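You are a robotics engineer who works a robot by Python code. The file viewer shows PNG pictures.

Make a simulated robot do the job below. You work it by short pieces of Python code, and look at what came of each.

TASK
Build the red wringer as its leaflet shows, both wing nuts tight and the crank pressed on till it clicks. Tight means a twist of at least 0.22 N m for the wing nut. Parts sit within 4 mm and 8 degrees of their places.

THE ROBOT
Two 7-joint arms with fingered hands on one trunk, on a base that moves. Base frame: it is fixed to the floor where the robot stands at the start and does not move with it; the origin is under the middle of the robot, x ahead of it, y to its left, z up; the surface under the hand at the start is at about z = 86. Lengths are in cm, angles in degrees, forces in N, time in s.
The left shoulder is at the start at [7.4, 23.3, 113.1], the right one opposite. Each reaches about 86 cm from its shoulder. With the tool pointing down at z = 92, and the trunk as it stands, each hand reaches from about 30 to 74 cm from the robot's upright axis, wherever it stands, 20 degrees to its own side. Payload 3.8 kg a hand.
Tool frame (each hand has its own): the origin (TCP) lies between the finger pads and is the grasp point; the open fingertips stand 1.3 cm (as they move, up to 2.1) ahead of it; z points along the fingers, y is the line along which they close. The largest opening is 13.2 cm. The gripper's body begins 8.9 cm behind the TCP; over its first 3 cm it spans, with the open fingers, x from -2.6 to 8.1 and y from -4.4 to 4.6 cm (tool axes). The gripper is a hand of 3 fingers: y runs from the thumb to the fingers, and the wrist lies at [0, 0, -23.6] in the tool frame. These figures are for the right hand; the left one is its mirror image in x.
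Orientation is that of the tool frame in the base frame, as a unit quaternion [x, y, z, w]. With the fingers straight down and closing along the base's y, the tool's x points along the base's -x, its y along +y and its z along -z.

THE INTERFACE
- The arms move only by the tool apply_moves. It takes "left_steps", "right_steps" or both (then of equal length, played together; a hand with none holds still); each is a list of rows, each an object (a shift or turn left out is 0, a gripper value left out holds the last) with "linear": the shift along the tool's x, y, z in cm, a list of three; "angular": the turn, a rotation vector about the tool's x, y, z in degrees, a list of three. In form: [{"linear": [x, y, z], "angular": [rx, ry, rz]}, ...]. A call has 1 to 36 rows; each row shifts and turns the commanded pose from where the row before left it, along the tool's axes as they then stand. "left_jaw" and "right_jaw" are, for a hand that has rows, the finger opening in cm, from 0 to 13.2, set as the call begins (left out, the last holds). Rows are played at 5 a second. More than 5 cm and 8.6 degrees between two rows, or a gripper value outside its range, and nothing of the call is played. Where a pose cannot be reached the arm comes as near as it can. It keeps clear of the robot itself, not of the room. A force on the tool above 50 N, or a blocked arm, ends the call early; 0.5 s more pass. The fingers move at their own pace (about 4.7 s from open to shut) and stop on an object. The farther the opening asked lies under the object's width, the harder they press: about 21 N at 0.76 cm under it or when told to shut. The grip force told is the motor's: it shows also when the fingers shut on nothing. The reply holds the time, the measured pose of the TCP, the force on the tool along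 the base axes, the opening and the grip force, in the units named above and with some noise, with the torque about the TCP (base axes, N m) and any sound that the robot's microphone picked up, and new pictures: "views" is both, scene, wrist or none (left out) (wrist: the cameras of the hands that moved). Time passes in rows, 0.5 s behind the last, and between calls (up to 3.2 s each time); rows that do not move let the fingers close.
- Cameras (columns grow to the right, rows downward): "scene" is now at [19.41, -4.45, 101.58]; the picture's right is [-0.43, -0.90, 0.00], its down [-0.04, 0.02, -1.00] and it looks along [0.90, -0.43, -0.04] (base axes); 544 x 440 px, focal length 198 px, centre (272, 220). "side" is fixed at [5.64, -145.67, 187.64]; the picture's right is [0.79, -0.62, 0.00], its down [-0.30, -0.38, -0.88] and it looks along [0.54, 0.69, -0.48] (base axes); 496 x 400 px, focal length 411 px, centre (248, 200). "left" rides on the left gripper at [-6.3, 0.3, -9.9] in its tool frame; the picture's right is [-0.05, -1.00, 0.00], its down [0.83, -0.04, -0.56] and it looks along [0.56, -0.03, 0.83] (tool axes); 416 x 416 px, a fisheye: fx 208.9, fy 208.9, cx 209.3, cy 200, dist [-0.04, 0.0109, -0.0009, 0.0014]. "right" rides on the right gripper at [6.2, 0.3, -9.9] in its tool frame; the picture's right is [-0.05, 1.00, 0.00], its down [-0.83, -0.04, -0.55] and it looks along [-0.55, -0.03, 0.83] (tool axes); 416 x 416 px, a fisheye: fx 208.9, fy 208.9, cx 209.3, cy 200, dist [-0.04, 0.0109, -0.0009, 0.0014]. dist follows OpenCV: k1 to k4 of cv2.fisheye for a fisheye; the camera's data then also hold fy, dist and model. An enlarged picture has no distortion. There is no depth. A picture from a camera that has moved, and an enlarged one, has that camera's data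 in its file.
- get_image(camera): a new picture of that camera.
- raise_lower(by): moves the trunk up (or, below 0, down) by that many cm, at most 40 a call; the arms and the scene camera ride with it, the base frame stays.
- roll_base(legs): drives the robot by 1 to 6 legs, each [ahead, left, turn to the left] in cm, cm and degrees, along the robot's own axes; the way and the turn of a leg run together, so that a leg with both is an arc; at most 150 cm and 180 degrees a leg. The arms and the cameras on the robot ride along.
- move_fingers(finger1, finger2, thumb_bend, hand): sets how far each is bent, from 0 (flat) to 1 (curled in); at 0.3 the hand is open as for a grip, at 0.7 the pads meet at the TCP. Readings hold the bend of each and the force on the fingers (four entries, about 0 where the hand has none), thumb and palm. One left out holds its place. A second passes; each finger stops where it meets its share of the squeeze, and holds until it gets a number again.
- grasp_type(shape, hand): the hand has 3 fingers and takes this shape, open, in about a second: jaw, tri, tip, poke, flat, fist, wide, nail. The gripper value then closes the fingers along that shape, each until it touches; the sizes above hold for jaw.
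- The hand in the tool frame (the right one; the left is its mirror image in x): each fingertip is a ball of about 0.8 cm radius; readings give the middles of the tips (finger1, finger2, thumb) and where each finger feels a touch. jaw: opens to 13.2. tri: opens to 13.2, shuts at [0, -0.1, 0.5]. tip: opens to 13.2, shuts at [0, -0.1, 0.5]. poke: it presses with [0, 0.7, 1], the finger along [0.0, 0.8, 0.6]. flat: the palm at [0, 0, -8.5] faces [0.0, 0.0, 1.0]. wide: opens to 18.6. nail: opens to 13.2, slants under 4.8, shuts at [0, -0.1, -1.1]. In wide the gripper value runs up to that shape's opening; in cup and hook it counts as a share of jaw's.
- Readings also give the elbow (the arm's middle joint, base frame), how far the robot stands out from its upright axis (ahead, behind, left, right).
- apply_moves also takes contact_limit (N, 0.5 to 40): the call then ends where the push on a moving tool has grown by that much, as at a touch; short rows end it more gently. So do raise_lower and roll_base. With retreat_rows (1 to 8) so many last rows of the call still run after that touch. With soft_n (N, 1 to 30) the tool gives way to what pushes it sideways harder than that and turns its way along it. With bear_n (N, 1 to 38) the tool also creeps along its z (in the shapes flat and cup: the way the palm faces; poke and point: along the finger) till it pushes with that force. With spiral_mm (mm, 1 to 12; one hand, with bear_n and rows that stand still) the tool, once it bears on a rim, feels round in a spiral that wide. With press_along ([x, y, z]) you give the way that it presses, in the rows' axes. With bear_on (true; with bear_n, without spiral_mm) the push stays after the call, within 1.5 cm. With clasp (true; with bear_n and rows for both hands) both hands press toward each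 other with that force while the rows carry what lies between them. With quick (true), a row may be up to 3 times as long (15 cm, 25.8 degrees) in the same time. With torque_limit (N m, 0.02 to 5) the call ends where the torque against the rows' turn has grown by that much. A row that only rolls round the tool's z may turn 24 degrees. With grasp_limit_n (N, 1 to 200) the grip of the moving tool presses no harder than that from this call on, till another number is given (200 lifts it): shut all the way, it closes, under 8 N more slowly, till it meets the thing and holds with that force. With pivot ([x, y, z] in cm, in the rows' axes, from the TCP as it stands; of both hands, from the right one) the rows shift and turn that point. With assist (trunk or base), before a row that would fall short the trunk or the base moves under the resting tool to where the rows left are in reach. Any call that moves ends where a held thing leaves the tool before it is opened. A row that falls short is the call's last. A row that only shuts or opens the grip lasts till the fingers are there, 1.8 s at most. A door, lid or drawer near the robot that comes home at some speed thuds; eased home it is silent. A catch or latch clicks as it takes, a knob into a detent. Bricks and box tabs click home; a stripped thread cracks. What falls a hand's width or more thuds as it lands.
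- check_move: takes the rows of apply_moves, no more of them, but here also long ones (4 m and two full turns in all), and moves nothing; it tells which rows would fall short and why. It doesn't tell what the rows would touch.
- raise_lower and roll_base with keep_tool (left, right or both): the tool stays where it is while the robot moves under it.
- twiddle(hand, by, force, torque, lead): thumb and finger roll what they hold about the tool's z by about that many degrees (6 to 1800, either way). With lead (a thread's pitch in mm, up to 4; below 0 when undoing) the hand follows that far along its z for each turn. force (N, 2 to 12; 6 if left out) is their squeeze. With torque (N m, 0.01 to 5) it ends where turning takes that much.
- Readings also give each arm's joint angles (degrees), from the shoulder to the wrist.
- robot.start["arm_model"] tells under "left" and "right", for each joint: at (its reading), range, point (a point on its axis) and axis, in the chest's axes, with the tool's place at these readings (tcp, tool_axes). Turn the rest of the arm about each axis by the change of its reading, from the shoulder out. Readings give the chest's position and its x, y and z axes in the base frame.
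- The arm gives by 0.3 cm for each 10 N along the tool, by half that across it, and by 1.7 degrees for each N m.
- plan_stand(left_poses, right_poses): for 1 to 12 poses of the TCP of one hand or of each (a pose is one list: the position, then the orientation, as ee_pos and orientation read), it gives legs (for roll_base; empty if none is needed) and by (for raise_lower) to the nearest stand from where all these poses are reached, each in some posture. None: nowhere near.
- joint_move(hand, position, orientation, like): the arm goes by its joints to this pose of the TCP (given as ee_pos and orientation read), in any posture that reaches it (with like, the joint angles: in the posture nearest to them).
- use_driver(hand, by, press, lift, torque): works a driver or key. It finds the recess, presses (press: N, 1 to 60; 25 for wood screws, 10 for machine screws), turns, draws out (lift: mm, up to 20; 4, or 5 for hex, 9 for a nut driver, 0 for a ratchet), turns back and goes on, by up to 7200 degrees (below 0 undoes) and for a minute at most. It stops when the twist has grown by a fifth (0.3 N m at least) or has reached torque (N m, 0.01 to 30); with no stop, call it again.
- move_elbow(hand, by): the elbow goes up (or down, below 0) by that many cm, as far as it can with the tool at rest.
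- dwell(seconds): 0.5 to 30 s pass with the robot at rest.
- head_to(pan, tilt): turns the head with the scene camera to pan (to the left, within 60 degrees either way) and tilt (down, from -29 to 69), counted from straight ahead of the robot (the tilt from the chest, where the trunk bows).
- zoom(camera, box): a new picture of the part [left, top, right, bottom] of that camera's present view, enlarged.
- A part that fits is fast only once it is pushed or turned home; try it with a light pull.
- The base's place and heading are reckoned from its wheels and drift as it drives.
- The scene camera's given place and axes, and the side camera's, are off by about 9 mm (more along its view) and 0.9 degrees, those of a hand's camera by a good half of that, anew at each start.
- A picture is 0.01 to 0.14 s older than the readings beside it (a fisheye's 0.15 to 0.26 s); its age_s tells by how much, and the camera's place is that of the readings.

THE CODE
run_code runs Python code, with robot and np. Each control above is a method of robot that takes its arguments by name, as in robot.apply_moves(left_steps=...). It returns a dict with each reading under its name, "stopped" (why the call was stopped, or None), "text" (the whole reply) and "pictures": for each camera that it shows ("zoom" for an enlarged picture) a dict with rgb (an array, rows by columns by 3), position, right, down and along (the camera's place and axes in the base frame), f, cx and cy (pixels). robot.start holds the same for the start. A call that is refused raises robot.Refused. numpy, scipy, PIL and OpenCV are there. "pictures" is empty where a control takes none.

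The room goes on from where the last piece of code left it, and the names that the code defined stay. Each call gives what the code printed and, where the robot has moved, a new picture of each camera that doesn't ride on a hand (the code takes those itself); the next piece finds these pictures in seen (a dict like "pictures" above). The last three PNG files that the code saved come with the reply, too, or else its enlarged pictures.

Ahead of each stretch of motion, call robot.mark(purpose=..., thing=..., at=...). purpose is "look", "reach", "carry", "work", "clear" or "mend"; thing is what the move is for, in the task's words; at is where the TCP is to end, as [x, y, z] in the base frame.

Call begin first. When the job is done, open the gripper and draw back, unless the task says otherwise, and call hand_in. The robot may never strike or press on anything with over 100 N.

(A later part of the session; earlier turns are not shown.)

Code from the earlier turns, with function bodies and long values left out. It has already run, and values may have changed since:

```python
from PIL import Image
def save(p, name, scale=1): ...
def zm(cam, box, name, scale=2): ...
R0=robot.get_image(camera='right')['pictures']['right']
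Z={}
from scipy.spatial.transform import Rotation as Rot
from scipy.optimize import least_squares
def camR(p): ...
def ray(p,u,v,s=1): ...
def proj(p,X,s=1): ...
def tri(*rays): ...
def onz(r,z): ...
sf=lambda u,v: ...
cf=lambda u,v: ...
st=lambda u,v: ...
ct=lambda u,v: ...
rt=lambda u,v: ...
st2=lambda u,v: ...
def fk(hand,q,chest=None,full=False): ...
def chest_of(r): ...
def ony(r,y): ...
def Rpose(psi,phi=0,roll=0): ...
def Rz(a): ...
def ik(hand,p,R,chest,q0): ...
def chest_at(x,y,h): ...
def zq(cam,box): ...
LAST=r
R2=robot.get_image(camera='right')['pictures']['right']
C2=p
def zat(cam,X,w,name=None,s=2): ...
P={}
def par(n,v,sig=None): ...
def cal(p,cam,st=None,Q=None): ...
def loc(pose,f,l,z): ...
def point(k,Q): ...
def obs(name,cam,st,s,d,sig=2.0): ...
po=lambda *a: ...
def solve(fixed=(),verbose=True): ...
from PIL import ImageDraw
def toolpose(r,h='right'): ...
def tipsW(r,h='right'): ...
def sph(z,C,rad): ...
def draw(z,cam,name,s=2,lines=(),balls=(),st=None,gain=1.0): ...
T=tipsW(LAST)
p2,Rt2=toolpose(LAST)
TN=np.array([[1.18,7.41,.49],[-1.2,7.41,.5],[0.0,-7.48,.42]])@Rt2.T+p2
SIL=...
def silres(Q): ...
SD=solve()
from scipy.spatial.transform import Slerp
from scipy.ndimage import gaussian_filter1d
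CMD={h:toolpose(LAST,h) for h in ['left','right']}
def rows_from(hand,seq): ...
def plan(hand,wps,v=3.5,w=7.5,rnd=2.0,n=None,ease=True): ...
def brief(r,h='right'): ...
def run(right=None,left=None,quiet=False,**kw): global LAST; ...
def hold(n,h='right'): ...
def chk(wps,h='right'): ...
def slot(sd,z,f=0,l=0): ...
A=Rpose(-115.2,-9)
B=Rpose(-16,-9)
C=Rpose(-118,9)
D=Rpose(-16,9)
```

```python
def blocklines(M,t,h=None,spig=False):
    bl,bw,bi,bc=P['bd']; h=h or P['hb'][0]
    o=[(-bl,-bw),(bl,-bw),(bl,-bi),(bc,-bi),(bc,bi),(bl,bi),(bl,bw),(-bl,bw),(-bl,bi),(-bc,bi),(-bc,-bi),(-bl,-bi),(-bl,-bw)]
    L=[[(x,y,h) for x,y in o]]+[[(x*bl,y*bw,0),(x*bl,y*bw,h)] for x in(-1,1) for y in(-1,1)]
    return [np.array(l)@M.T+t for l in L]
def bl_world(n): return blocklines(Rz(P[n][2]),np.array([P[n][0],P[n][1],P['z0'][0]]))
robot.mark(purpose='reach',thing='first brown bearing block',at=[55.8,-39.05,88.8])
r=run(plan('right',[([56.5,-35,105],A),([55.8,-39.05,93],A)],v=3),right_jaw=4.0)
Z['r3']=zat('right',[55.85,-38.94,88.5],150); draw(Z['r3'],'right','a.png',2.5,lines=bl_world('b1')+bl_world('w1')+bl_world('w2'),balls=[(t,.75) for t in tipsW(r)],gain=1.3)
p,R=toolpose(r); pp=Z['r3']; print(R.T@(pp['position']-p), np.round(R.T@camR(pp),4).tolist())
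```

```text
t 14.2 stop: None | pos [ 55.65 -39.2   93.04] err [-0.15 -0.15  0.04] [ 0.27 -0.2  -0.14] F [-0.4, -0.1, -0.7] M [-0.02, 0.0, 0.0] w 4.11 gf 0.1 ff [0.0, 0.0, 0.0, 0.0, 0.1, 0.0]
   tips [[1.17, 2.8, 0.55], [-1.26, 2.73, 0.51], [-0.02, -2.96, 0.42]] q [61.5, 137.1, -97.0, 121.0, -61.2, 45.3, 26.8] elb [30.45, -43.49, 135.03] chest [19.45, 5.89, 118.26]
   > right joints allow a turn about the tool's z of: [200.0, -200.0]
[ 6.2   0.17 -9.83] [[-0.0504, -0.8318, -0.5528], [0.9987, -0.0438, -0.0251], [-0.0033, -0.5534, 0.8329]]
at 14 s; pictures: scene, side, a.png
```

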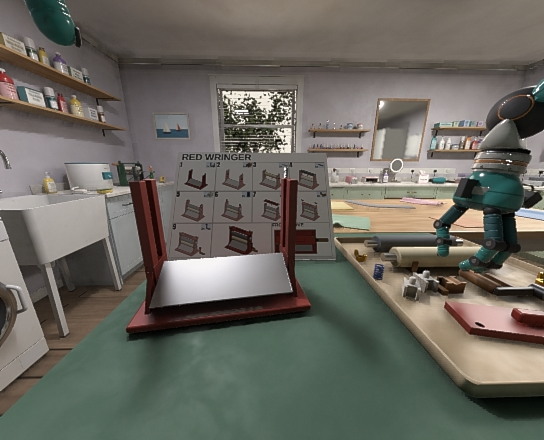

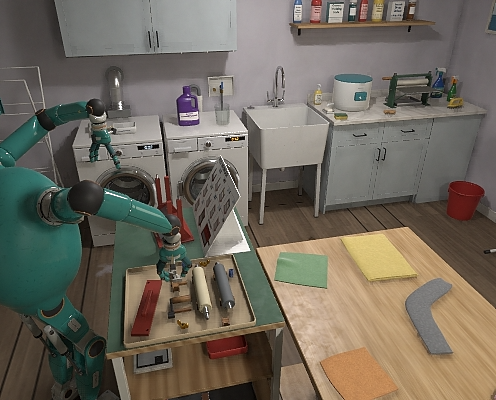

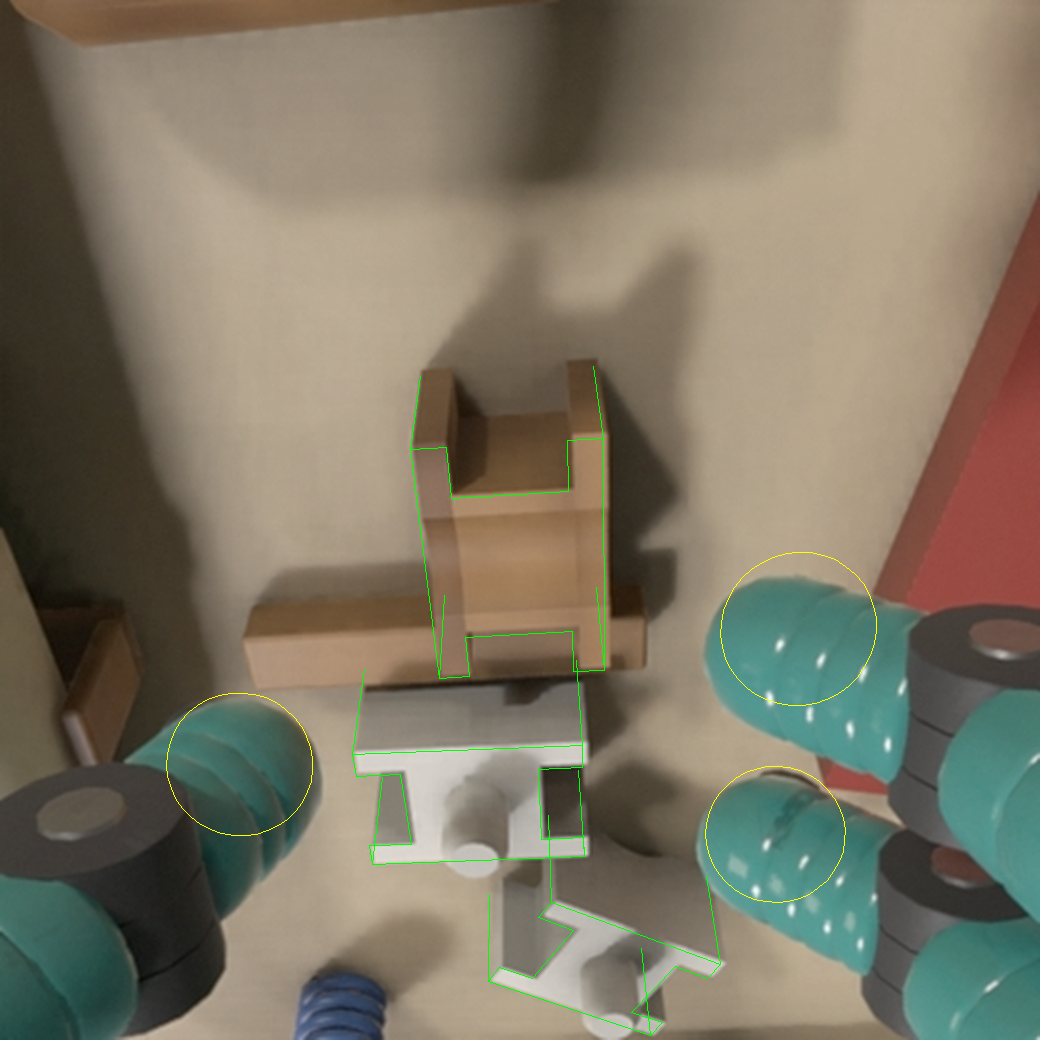

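```python
MT={'right':np.array([6.24,0.28,-9.86])}
def orth(M): U,_,Vt=np.linalg.svd(M); return U@Vt
MR={'right':orth(np.array([[-0.051,-0.831,-0.554],[0.9987,-0.0433,-0.0267],[-0.0018,-0.5547,0.832]]))}
def tool_of(z,h='right'):
    R=camR(z)@MR[h].T; return np.array(z['position'])-R@MT[h],R
MLOG=[]
def sync(h='right'):
    z=robot.get_image(camera=h)['pictures'][h]; p,R=toolpose(LAST,h); MLOG.append((R.T@(z['position']-p),R.T@camR(z)))
    old=CMD[h]; CMD[h]=tool_of(z,h); print('sync',CMD[h][0],'d',CMD[h][0]-old[0],np.degrees(Rot.from_matrix(CMD[h][1]@old[1].T).as_rotvec())); return z
obs('r3','right',None,2.5,{('b1',-1,-1,'t'):(412,448),('b1',-1,1,'t'):(607,432),('b1',1,1,'t'):(609,670),('b1',1,-1,'t'):(440,678),('b1',-1,1,'b'):(597,359),('b1',-1,-1,'b'):(421,370),('w2',-1,-1,'t'):(587,743),('w2',1,-1,'t'):(353,752),('w2',1,1,'t'):(372,864),('w2',-1,1,'t'):(589,857),('w2','sp'):(475,860),('w1','sp'):(608,1025),('w1',-1,-1,'t'):(724,964)})
SD=solve(verbose=False)
for n in ['right','fr','frd','z0','b1','b2']: print(n,P[n],SD[n])
sync()
A=Rpose(P['b1'][2]-180,-9)
g=np.array([P['b1'][0],P['b1'][1],P['z0'][0]+1.45])-A@np.array([0,-0.08,0.45]); print(g)
r=run(plan('right',[(g+[0,0,2.5],A),(g,A)],v=1.2,rnd=0),contact_limit=4)
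sync()
Z['r4']=zat('right',g,130); draw(Z['r4'],'right','a.png',2,lines=bl_world('b1'),gain=1.3)
```

```text
right [ 0.15  0.21 -0.56 -0.32 -0.38 -0.04] [0.04 0.05 0.05 0.05 0.08 0.04]
fr [ 74.71  -1.6  -16.07] [0.04 0.04 0.08]
frd [ 11.52   0.64   1.13   3.   106.7  108.74  93.47] [0.02 0.01 0.02 0.01 0.06 0.07 0.07]
z0 [86.43] [0.06]
b1 [ 55.8  -38.99  64.92] [0.03 0.03 0.26]
b2 [ 59.85 -64.55  62.  ] [0.07 0.06 0.97]
sync [ 55.75 -39.21  93.01] d [-0.05 -0.16  0.01] [ 0.23 -0.08 -0.09]
[ 55.7  -39.02  88.32]
t 16.6 stop: None | pos [ 55.72 -38.79  88.21] err [ 0.02  0.23 -0.11] [-0.25  0.14  0.1 ] F [0.0, -0.2, 0.5] M [-0.03, 0.0, 0.02] w 4.11 gf 0.1 ff [0.0, 0.0, 0.0, 0.0, 0.1, 0.0]
   tips [[1.17, 2.8, 0.55], [-1.26, 2.73, 0.51], [-0.02, -2.96, 0.42]] q [58.1, 130.7, -101.3, 120.2, -64.8, 36.4, 28.8] elb [34.0, -44.08, 133.58] chest [19.45, 5.89, 118.26]
   > right joints allow a turn about the tool's z of: [230.0, -200.0]
sync [ 55.58 -39.06  88.05] d [-0.12 -0.04 -0.27] [-0.18  0.13  0.1 ]
at 17 s; pictures: scene, side, a.png
```

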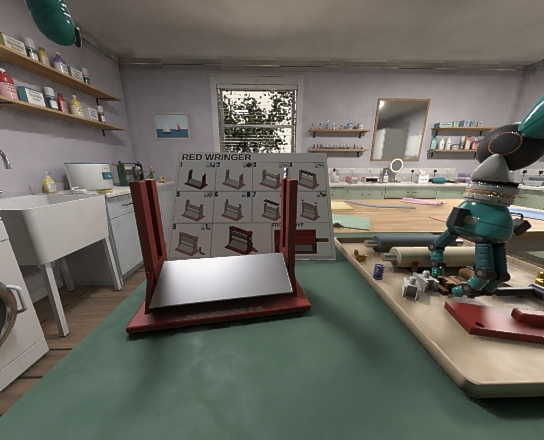

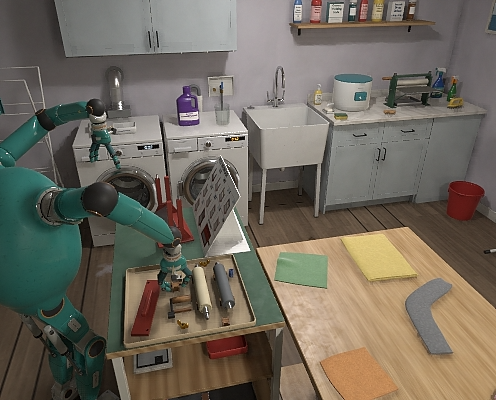

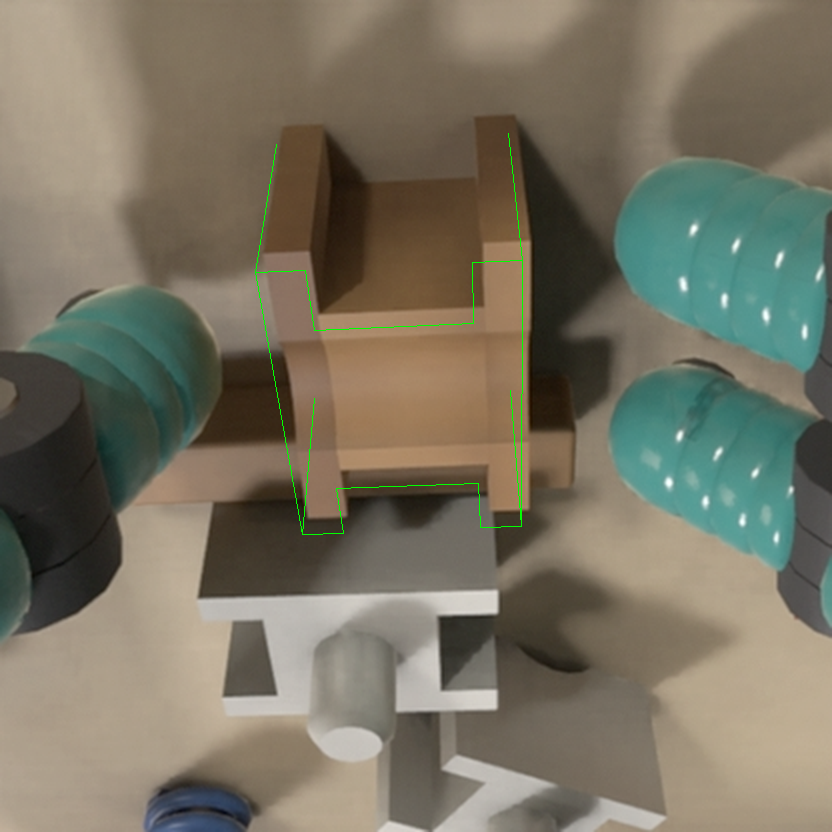

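```python
CMD['right']=(np.array([55.7,-38.97,88.22]),A)
NS={'right':3,'left':1}
def blend(h,pose,g):
    p,R=CMD[h]; q,S=pose
    CMD[h]=(p+g*(q-p),Rot.from_rotvec(g*Rot.from_matrix(S@R.T).as_rotvec()).as_matrix()@R)
def sync(h='right',g=None):
    z=robot.get_image(camera=h)['pictures'][h]; p,R=toolpose(LAST,h); MLOG.append((R.T@(z['position']-p),R.T@camR(z)))
    q,S=tool_of(z,h); m=((p+q)/2,orth(R+S)); old=CMD[h]
    if LAST['stopped']: NS[h]=0
    NS[h]=min(NS[h]+1,4); blend(h,m,g or 1/NS[h])
    print('sync',CMD[h][0],'meas-cmd',m[0]-old[0],np.degrees(Rot.from_matrix(m[1]@old[1].T).as_rotvec()))
def pin(z,h='right'):
    # picture with the camera's place taken from the tracked tool pose
    p,R=CMD[h]; q=dict(z); M=R@MR[h]; q.update(position=p+R@MT[h],right=M[:,0],down=M[:,1],along=M[:,2],tool=(p.copy(),R.copy())); return q
r=run(hold(1),right_jaw=0,grasp_limit_n=10)
print([ (k,v) for k,v in r.items() if 'touch' in k])
Z['r5']=pin(zat('right',g,130)); draw(Z['r5'],'right','a.png',2,lines=bl_world('b1')+bl_world('w2'),gain=1.3)
```

```text
t 18.5 stop: None | pos [ 55.68 -38.8   88.25] err [-0.02  0.17  0.03] [-0.25  0.14  0.1 ] F [-0.8, 0.3, -0.8] M [0.0, 0.0, 0.02] w 2.29 gf 7.2 ff [2.9, 3.2, 0.0, 0.1, 5.4, 0.1]
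   tips [[1.21, 1.84, 0.49], [-1.29, 1.9, 0.52], [0.07, -1.77, 0.3]] q [58.1, 130.8, -101.3, 120.2, -64.8, 36.5, 28.8] elb [33.96, -43.87, 133.89] chest [19.44, 5.89, 118.26]
   > left_mean force: [-0.1, -0.12, 0.08]
   > right_mean force: [-0.07, -0.18, 0.03]
   > right_touch: [[1.33, 1.22, 0.41], [-1.18, 1.29, 0.55], [-0.05, -1.09, 0.32]]
   > right joints allow a turn about the tool's z of: [230.0, -200.0]
[('right_touch', [[1.33, 1.22, 0.41], [-1.18, 1.29, 0.55], [-0.05, -1.09, 0.32]])]
at 19 s; pictures: scene, side, a.png
```

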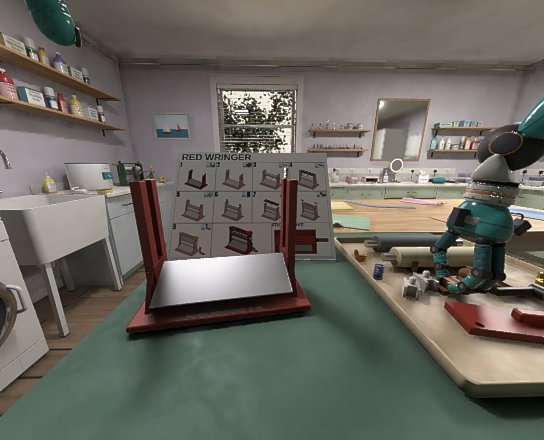

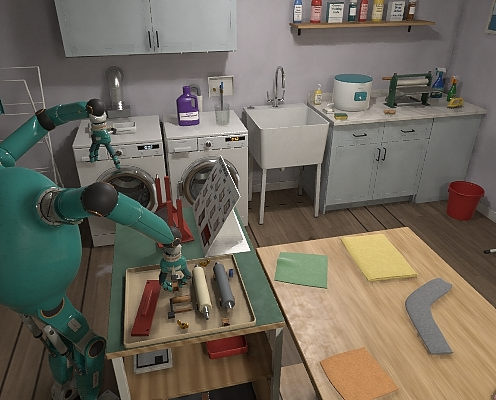

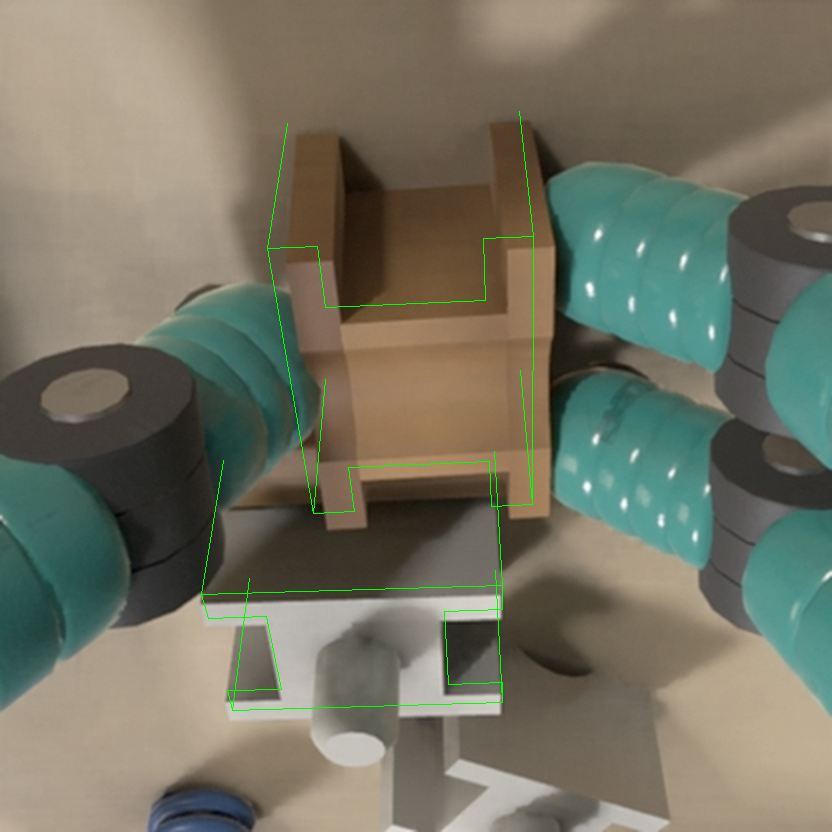

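```python
B=Rpose(P['fr'][2],-9)
robot.mark(purpose='carry',thing='first brown bearing block',at=[float(v) for v in slot(1,99.2)])
p0=CMD['right'][0]
Am=Slerp([0,1],Rot.from_matrix([A,B]))
r=run(plan('right',[(p0+[0,0,8],A),([63,-20,112],Am(.45).as_matrix()),(slot(1,113.5,f=-1,l=-5),B),(slot(1,111.3),B)],v=3,rnd=2.5))
sync()
def framelines(fr=None):
    L,w,s,o,zt,zs,zb=P['frd']; out=[]; fr=P['fr'] if fr is None else fr
    for sd in(-1,1):
        for f in(-1,1):
            c=[(f*s,sd*L-w),(f*o,sd*L-w),(f*o,sd*L+w),(f*s,sd*L+w),(f*s,sd*L-w)]
            out.append([loc(fr,a,b,zt) for a,b in c]); out.append([loc(fr,a,b,zb) for a,b in c])
        out.append([loc(fr,-sd*(s+o)/2+.33*np.cos(t),sd*L+.33*np.sin(t),zs) for t in np.linspace(0,2*np.pi,20)])
    return out
Z['r6']=pin(zat('right',slot(1,108.5),150)); draw(Z['r6'],'right','a.png',2.5,lines=framelines(),gain=1.3)
Z['c6']=zat('scene',slot(1,108.5),91); draw(Z['c6'],'scene','b.png',2,lines=framelines(),gain=1.3)
Z['s6']=zat('side',slot(1,108.5),50); draw(Z['s6'],'side','c.png',2,lines=framelines(),gain=1.3)
```

```text
t 23.9 stop: None | pos [ 77.89   9.57 111.2 ] err [-0.01  0.1  -0.1 ] [-0.3   0.31  0.06] F [-0.3, 0.5, -0.1] M [0.03, -0.03, -0.01] w 2.08 gf 6.4 ff [2.5, 2.5, 0.1, 0.0, 5.0, 0.0]
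   tips [[1.21, 1.84, 0.49], [-1.15, 1.66, 0.5], [-0.01, -1.88, 0.41]] q [103.9, 45.5, -72.3, 58.4, -72.2, 104.6, -15.7] elb [62.91, -14.02, 127.92] chest [19.46, 5.9, 118.26]
   > right_touch: [[1.17, 1.18, 0.48], [-1.22, 1.12, 0.43], [0.0, -1.17, 0.37]]
   > right joints allow a turn about the tool's z of: [190.0, -150.0]
sync [ 77.89   9.5  111.27] meas-cmd [-0.03  0.13 -0.11] [-0.27  0.27 -0.  ]
at 24 s; pictures: scene, side, a.png, b.png, c.png
```

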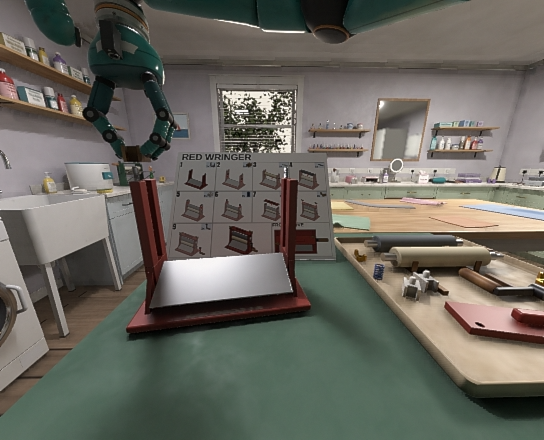

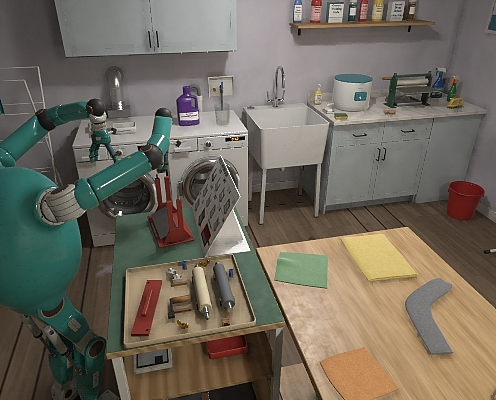

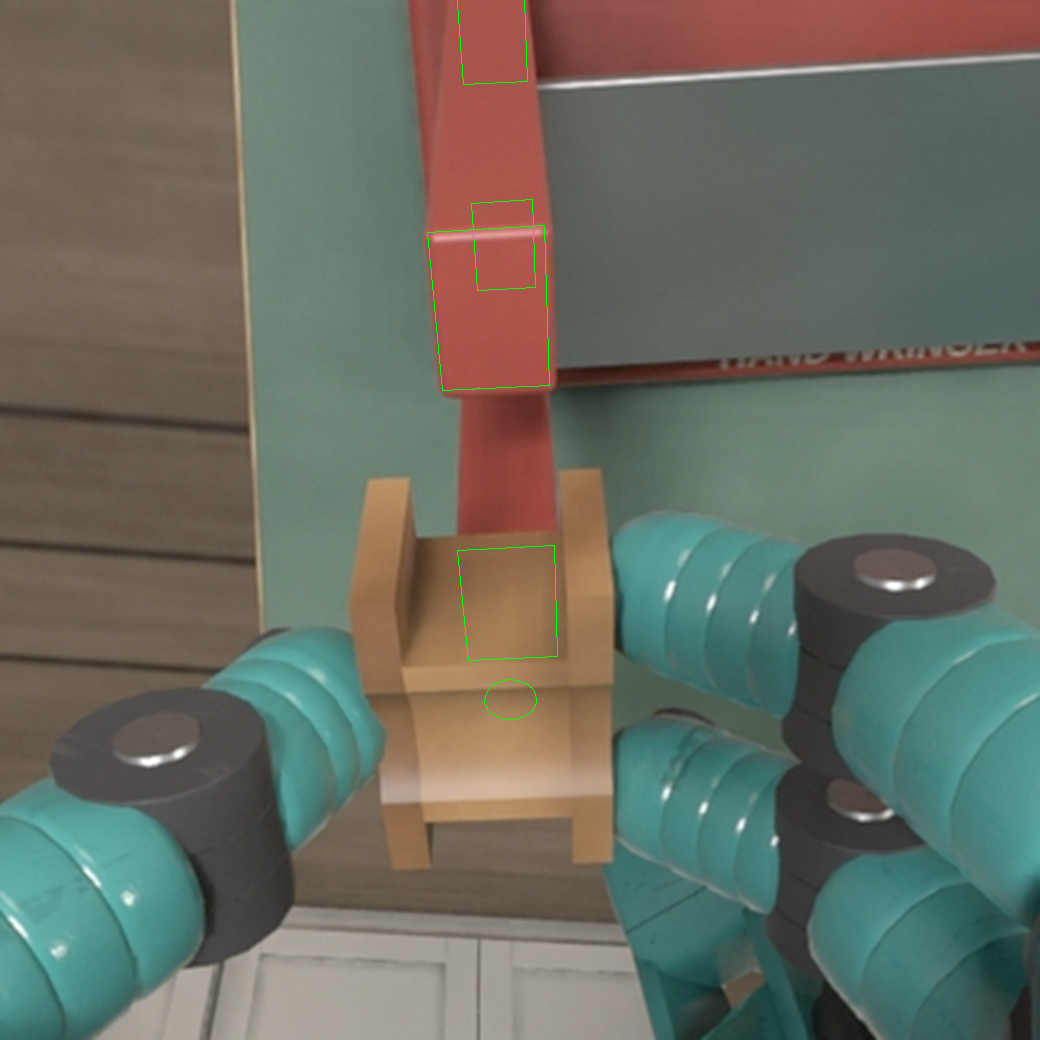

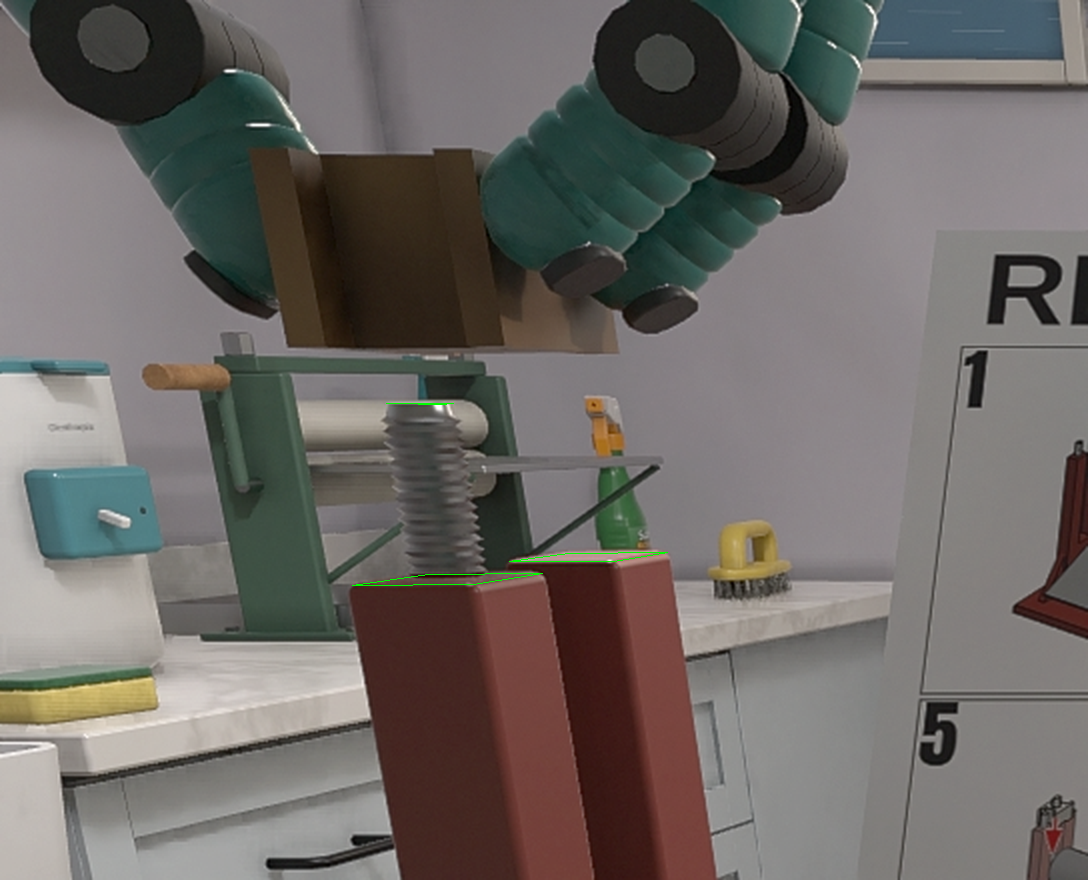

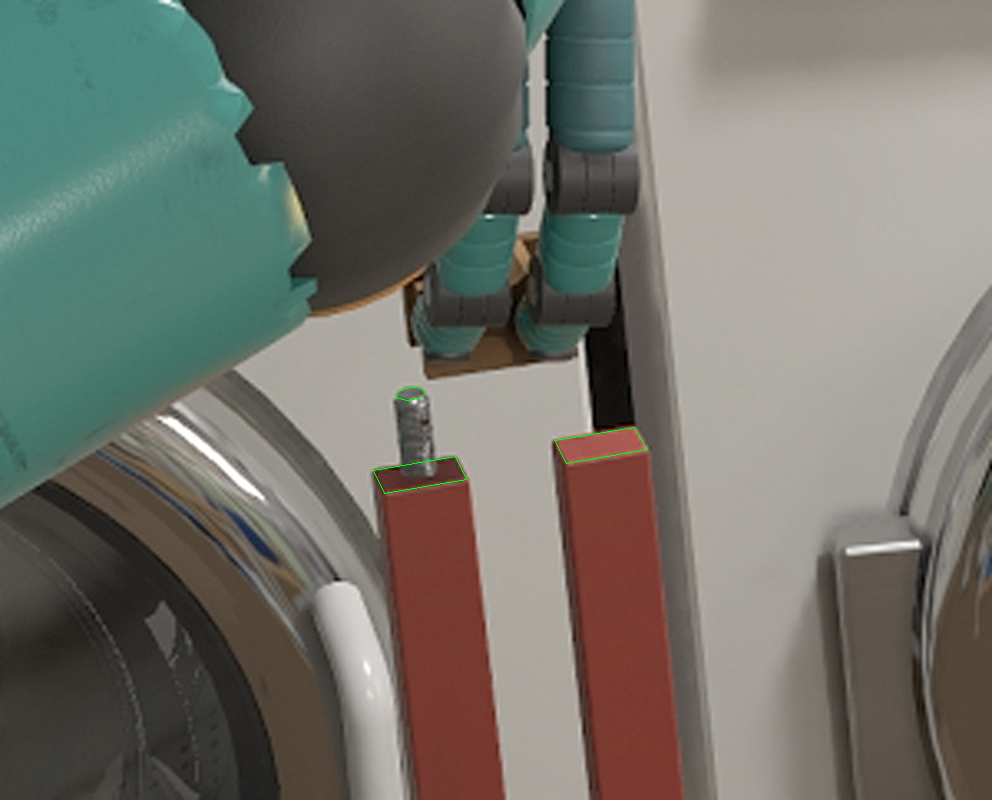

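```python
def bp(sf,sl,lv,kind='o',h=None):
    bl,bw,bi,bc=P['bd']; h=h or P['hb'][0]
    return np.array([sf*(bc if kind=='c' else bl),sl*(bw if kind=='o' else bi),h if lv=='t' else 0.])
def fitheld(M0,t0,views,static=(),sig=2.0,rsig=20):
    # views: (pic name, cam, scale, [(local point, uv)]); static: (pic name, scale, [(world point, uv)]) for the hand camera
    pc=CMD['right'][0]
    def camof(n,cam,x):
        zc=cal(Z[n],cam)
        if cam=='right':
            D=Rot.from_rotvec(np.radians(x[9:12])).as_matrix(); R=D@camR(zc); zc.update(position=D@(zc['position']-pc)+pc+x[6:9],right=R[:,0],down=R[:,1],along=R[:,2])
        return zc
    def res(x,rep=False):
        M=Rot.from_rotvec(np.radians(x[3:6])).as_matrix()@M0; t=t0+x[:3]; out=[]
        for n,cam,s,pts in views:
            e=np.atleast_2d(proj(camof(n,cam,x),np.array([M@p+t for p,_ in pts]),s))-np.array([uv for _,uv in pts]); out.append(e.ravel()/sig)
            if rep: print(n,'rms %.1f max %.1f'%(np.sqrt((e**2).mean()),np.abs(e).max()),e.mean(0))
        for n,s,pts in static:
            e=np.atleast_2d(proj(camof(n,'right',x),np.array([p for p,_ in pts]),s))-np.array([uv for _,uv in pts]); out.append(e.ravel()/sig)
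            if rep: print(n,'static rms %.1f'%np.sqrt((e**2).mean()),e.mean(0))
        return np.concatenate(out+[x[6:9]/.12,x[9:]/.25,x[3:6]/rsig])
    s=least_squares(res,np.zeros(12),loss='soft_l1',f_scale=1.5); x=s.x; res(x,True)
    M=Rot.from_rotvec(np.radians(x[3:6])).as_matrix()@M0; t=t0+x[:3]; F=Rz(P['fr'][2])
    print('offset in frame axes',F.T@x[:3],'rot',F.T@x[3:6],'hand off',x[6:9],x[9:])
    return M,t
def postc(sd,fi,l,w=0.68): return loc(P['fr'],np.sign(fi)*(1.1 if abs(fi)==1 else 3.03),sd*P['frd'][0]+l*w,P['frd'][4]-0.03)
F=Rz(P['fr'][2])
M,t=fitheld(F,slot(1,109.4),[('c6','scene',2,[(bp(-1,1,'t'),(249,150)),(bp(-1,1,'b'),(286,347)),(bp(-1,1,'t','i'),(289,149)),(bp(-1,1,'b','i'),(324,347)),(bp(-1,-1,'t','i'),(434,150)),(bp(-1,-1,'b','i'),(465,345)),(bp(-1,-1,'t'),(472,149)),(bp(-1,-1,'b'),(502,345)),(bp(1,-1,'b'),(619,353))]),
('r6','right',2.5,[(bp(1,1,'b'),(369,480)),(bp(1,-1,'b'),(601,468)),(bp(1,1,'t'),(352,607)),(bp(1,-1,'t'),(612,595)),(bp(-1,1,'t'),(391,870)),(bp(-1,-1,'t'),(612,861)),(bp(1,1,'t','c'),(405,667)),(bp(1,-1,'t','c'),(566,659)),(bp(-1,1,'t','c'),(426,822)),(bp(-1,-1,'t','c'),(573,817)),(bp(1,1,'b','i'),(410,478)),(bp(1,-1,'b','i'),(559,470))]),
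('s6','side',2,[(bp(-1,-1,'b'),(426,379)),(bp(1,-1,'b'),(577,358))])],
[('r6',2.5,[(postc(1,2,1),(428,234)),(postc(1,2,-1),(551,228)),(postc(1,1,1),(441,397)),(postc(1,1,-1),(556,392))])])
def goal(M,t,Mg,tg,h='right'):
    p,R=CMD[h]; D=Mg@M.T; return tg+D@(p-t),D@R
print(goal(M,t,F,slot(1,107.0)), CMD['right'])
```

```text
c6 rms 2.1 max 4.5 [ 0.85 -0.2 ]
r6 rms 2.0 max 4.8 [-0.81  0.25]
s6 rms 1.2 max 2.3 [-0.36  1.18]
r6 static rms 1.9 [ 1.8  -0.75]
offset in frame axes [-0.13  0.23  0.01] rot [-0.55  0.2  -0.73] hand off [ 0.01  0.13 -0.17] [-0.86  0.13 -0.2 ]
(array([ 77.94,   9.23, 108.86]), array([[ 0.95, -0.26, -0.15],
       [-0.26, -0.96,  0.05],
       [-0.15, -0.01, -0.99]])) (array([ 77.89,   9.5 , 111.27]), array([[ 0.95, -0.28, -0.15],
       [-0.27, -0.96,  0.04],
       [-0.16,  0.  , -0.99]]))
at 24 s; pictures: none, as the robot has not moved
```

```python
Vc=('c6','scene',2,[(bp(-1,1,'t'),(249,150)),(bp(-1,1,'b'),(286,347)),(bp(-1,1,'t','i'),(289,149)),(bp(-1,1,'b','i'),(324,347)),(bp(-1,-1,'t','i'),(434,150)),(bp(-1,-1,'b','i'),(465,345)),(bp(-1,-1,'t'),(472,149)),(bp(-1,-1,'b'),(502,345)),(bp(1,-1,'b'),(619,353))])
Vr=('r6','right',2.5,[(bp(1,1,'b'),(369,480)),(bp(1,-1,'b'),(601,468)),(bp(1,1,'t'),(352,607)),(bp(1,-1,'t'),(612,595)),(bp(-1,1,'t'),(391,870)),(bp(-1,-1,'t'),(612,861)),(bp(1,1,'t','c'),(405,667)),(bp(1,-1,'t','c'),(566,659)),(bp(-1,1,'t','c'),(426,822)),(bp(-1,-1,'t','c'),(573,817)),(bp(1,1,'b','i'),(410,478)),(bp(1,-1,'b','i'),(559,470))])
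Vs=('s6','side',2,[(bp(-1,-1,'b'),(426,379)),(bp(1,-1,'b'),(577,358))])
M1,t1=fitheld(F,slot(1,109.4),[Vr]); p,R=CMD['right']; print('in tool',R.T@(t1+M1@[0,0,1.4]-p))
M2,t2=fitheld(F,slot(1,109.4),[Vc,Vs])
sync()
Z['r7']=pin(zat('right',slot(1,108.5),150)); draw(Z['r7'],'right','a.png',2.5,lines=framelines()+blocklines(M1,t1),gain=1.3)
Z['c7']=zat('scene',slot(1,108.5),91); draw(Z['c7'],'scene','b.png',2,lines=framelines()+blocklines(M2,t2),gain=1.3)
print(Z['c6']['position'],Z['c7']['position'],C2['position'],Z['c6']['along']*100,Z['c7']['along']*100)
```

```text
r6 rms 1.6 max 3.8 [-0.11 -0.  ]
offset in frame axes [-0.05  0.09  0.23] rot [-0.36 -0.17 -0.09] hand off [ 0. -0. -0.] [0. 0. 0.]
in tool [ 0.   -0.07  0.24]
c6 rms 1.7 max 4.1 [-0.08 -0.09]
s6 rms 1.0 max 1.9 [-0.03  1.02]
offset in frame axes [-0.14  0.26 -0.01] rot [-0.71  0.79  0.19] hand off [0. 0. 0.] [0. 0. 0.]
sync [ 77.89   9.53 111.25] meas-cmd [-0.02  0.1  -0.08] [-0.2   0.21 -0.  ]
[ 40.8    5.67 108.9 ] [ 40.8    5.67 108.9 ] [ 40.79   5.67 108.92] [ 86.89 -42.23 -25.84] [ 86.89 -42.23 -25.84]
at 24 s; pictures: a.png, b.png
```

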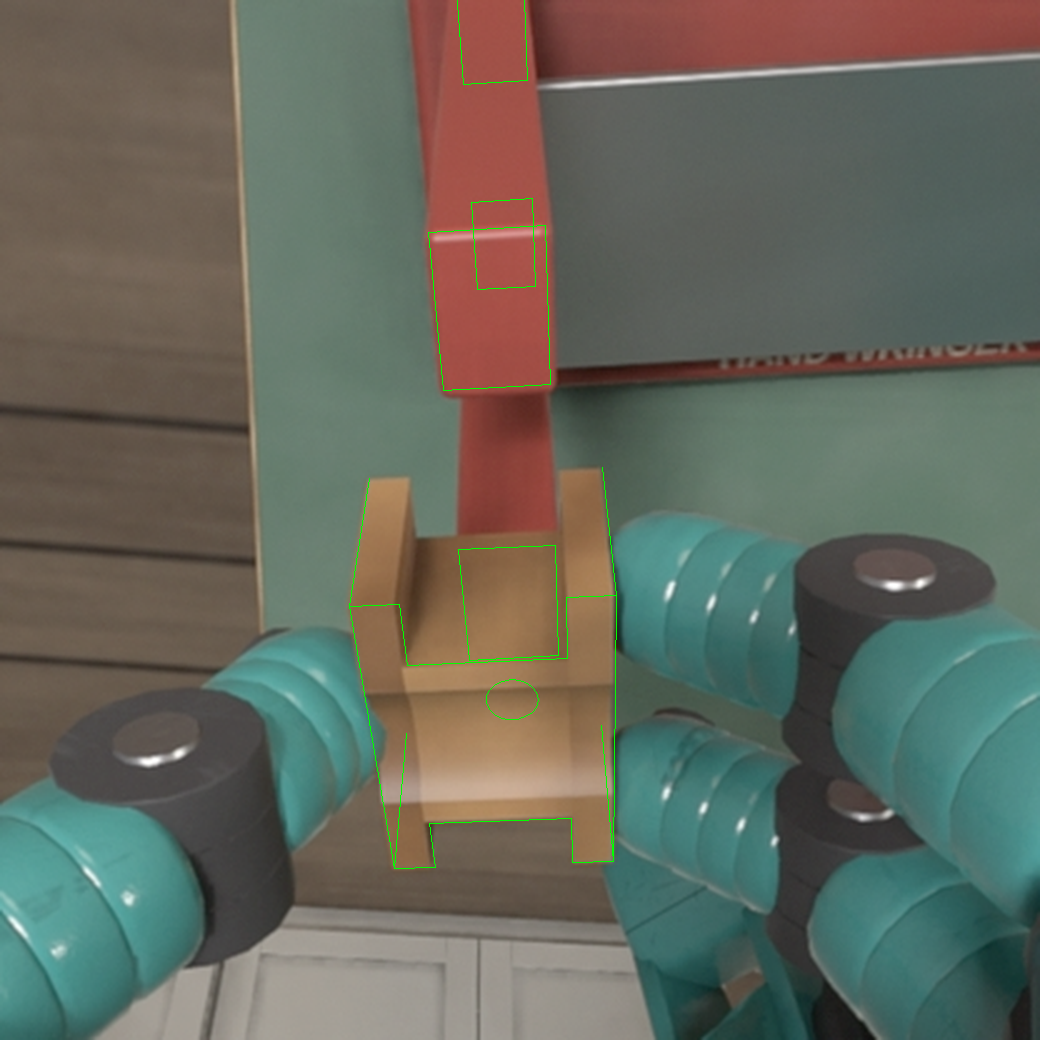

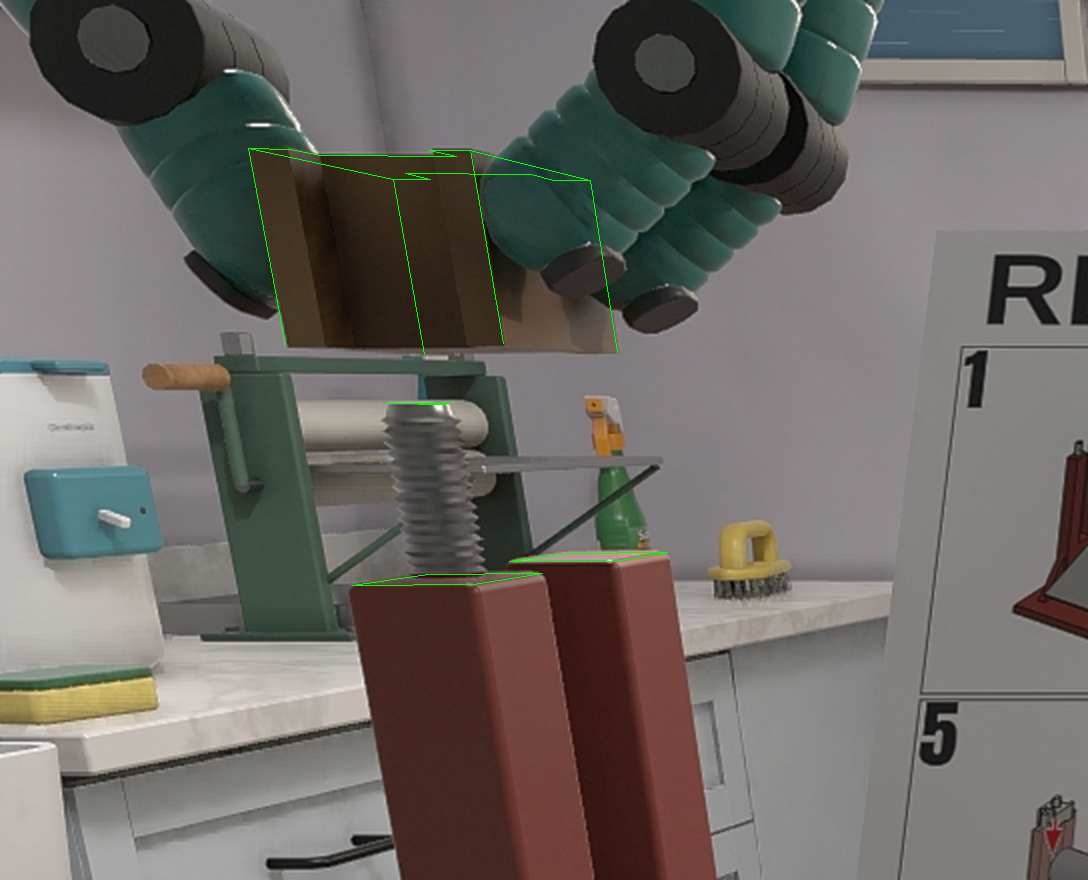

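```python
def rel(f=0,l=0,z=0,rot=(0,0,0),h='right',about=None):
    p,R=CMD[h]; F=Rz(P['fr'][2]); D=Rot.from_rotvec(F@np.radians(rot)).as_matrix(); c=p if about is None else np.array(about)
    return (c+D@(p-c)+F@np.array([f,l,z]),D@R)
r=run(plan('right',[rel(.11,-.17,-0.6,(.4,0,0)),rel(.11,-.17,-2.45,(.4,0,0))],v=.7,rnd=0)); sync()
Z['r8']=pin(zat('right',slot(1,107.5),100)); draw(Z['r8'],'right','a.png',2.5,gain=1.3)
Z['c8']=zat('scene',slot(1,107),91); draw(Z['c8'],'scene','b.png',2,gain=1.5)
Z['s8']=zat('side',slot(1,107),50); draw(Z['s8'],'side','c.png',2,gain=1.3)
```

```text
t 25.5 stop: None | pos [ 77.85   9.46 108.69] err [-0.09  0.13 -0.11] [-0.13  0.01  0.14] F [0.3, 0.7, 0.4] M [0.02, 0.02, 0.03] w 2.05 gf 7.2 ff [2.5, 2.4, 0.0, 0.1, 5.1, 0.1]
   tips [[1.21, 1.84, 0.49], [-1.19, 1.78, 0.54], [-0.01, -1.88, 0.41]] q [101.2, 46.7, -72.4, 61.7, -72.9, 101.6, -14.9] elb [63.27, -14.76, 126.81] chest [19.46, 5.89, 118.26]
   > right_touch: [[1.18, 1.18, 0.51], [-1.2, 1.27, 0.51], [0.01, -1.19, 0.37]]
   > right joints allow a turn about the tool's z of: [190.0, -150.0]
sync [ 77.91   9.36 108.77] meas-cmd [-0.12  0.12 -0.11] [-0.06 -0.04  0.03]
at 26 s; pictures: scene, side, a.png, b.png, c.png
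```

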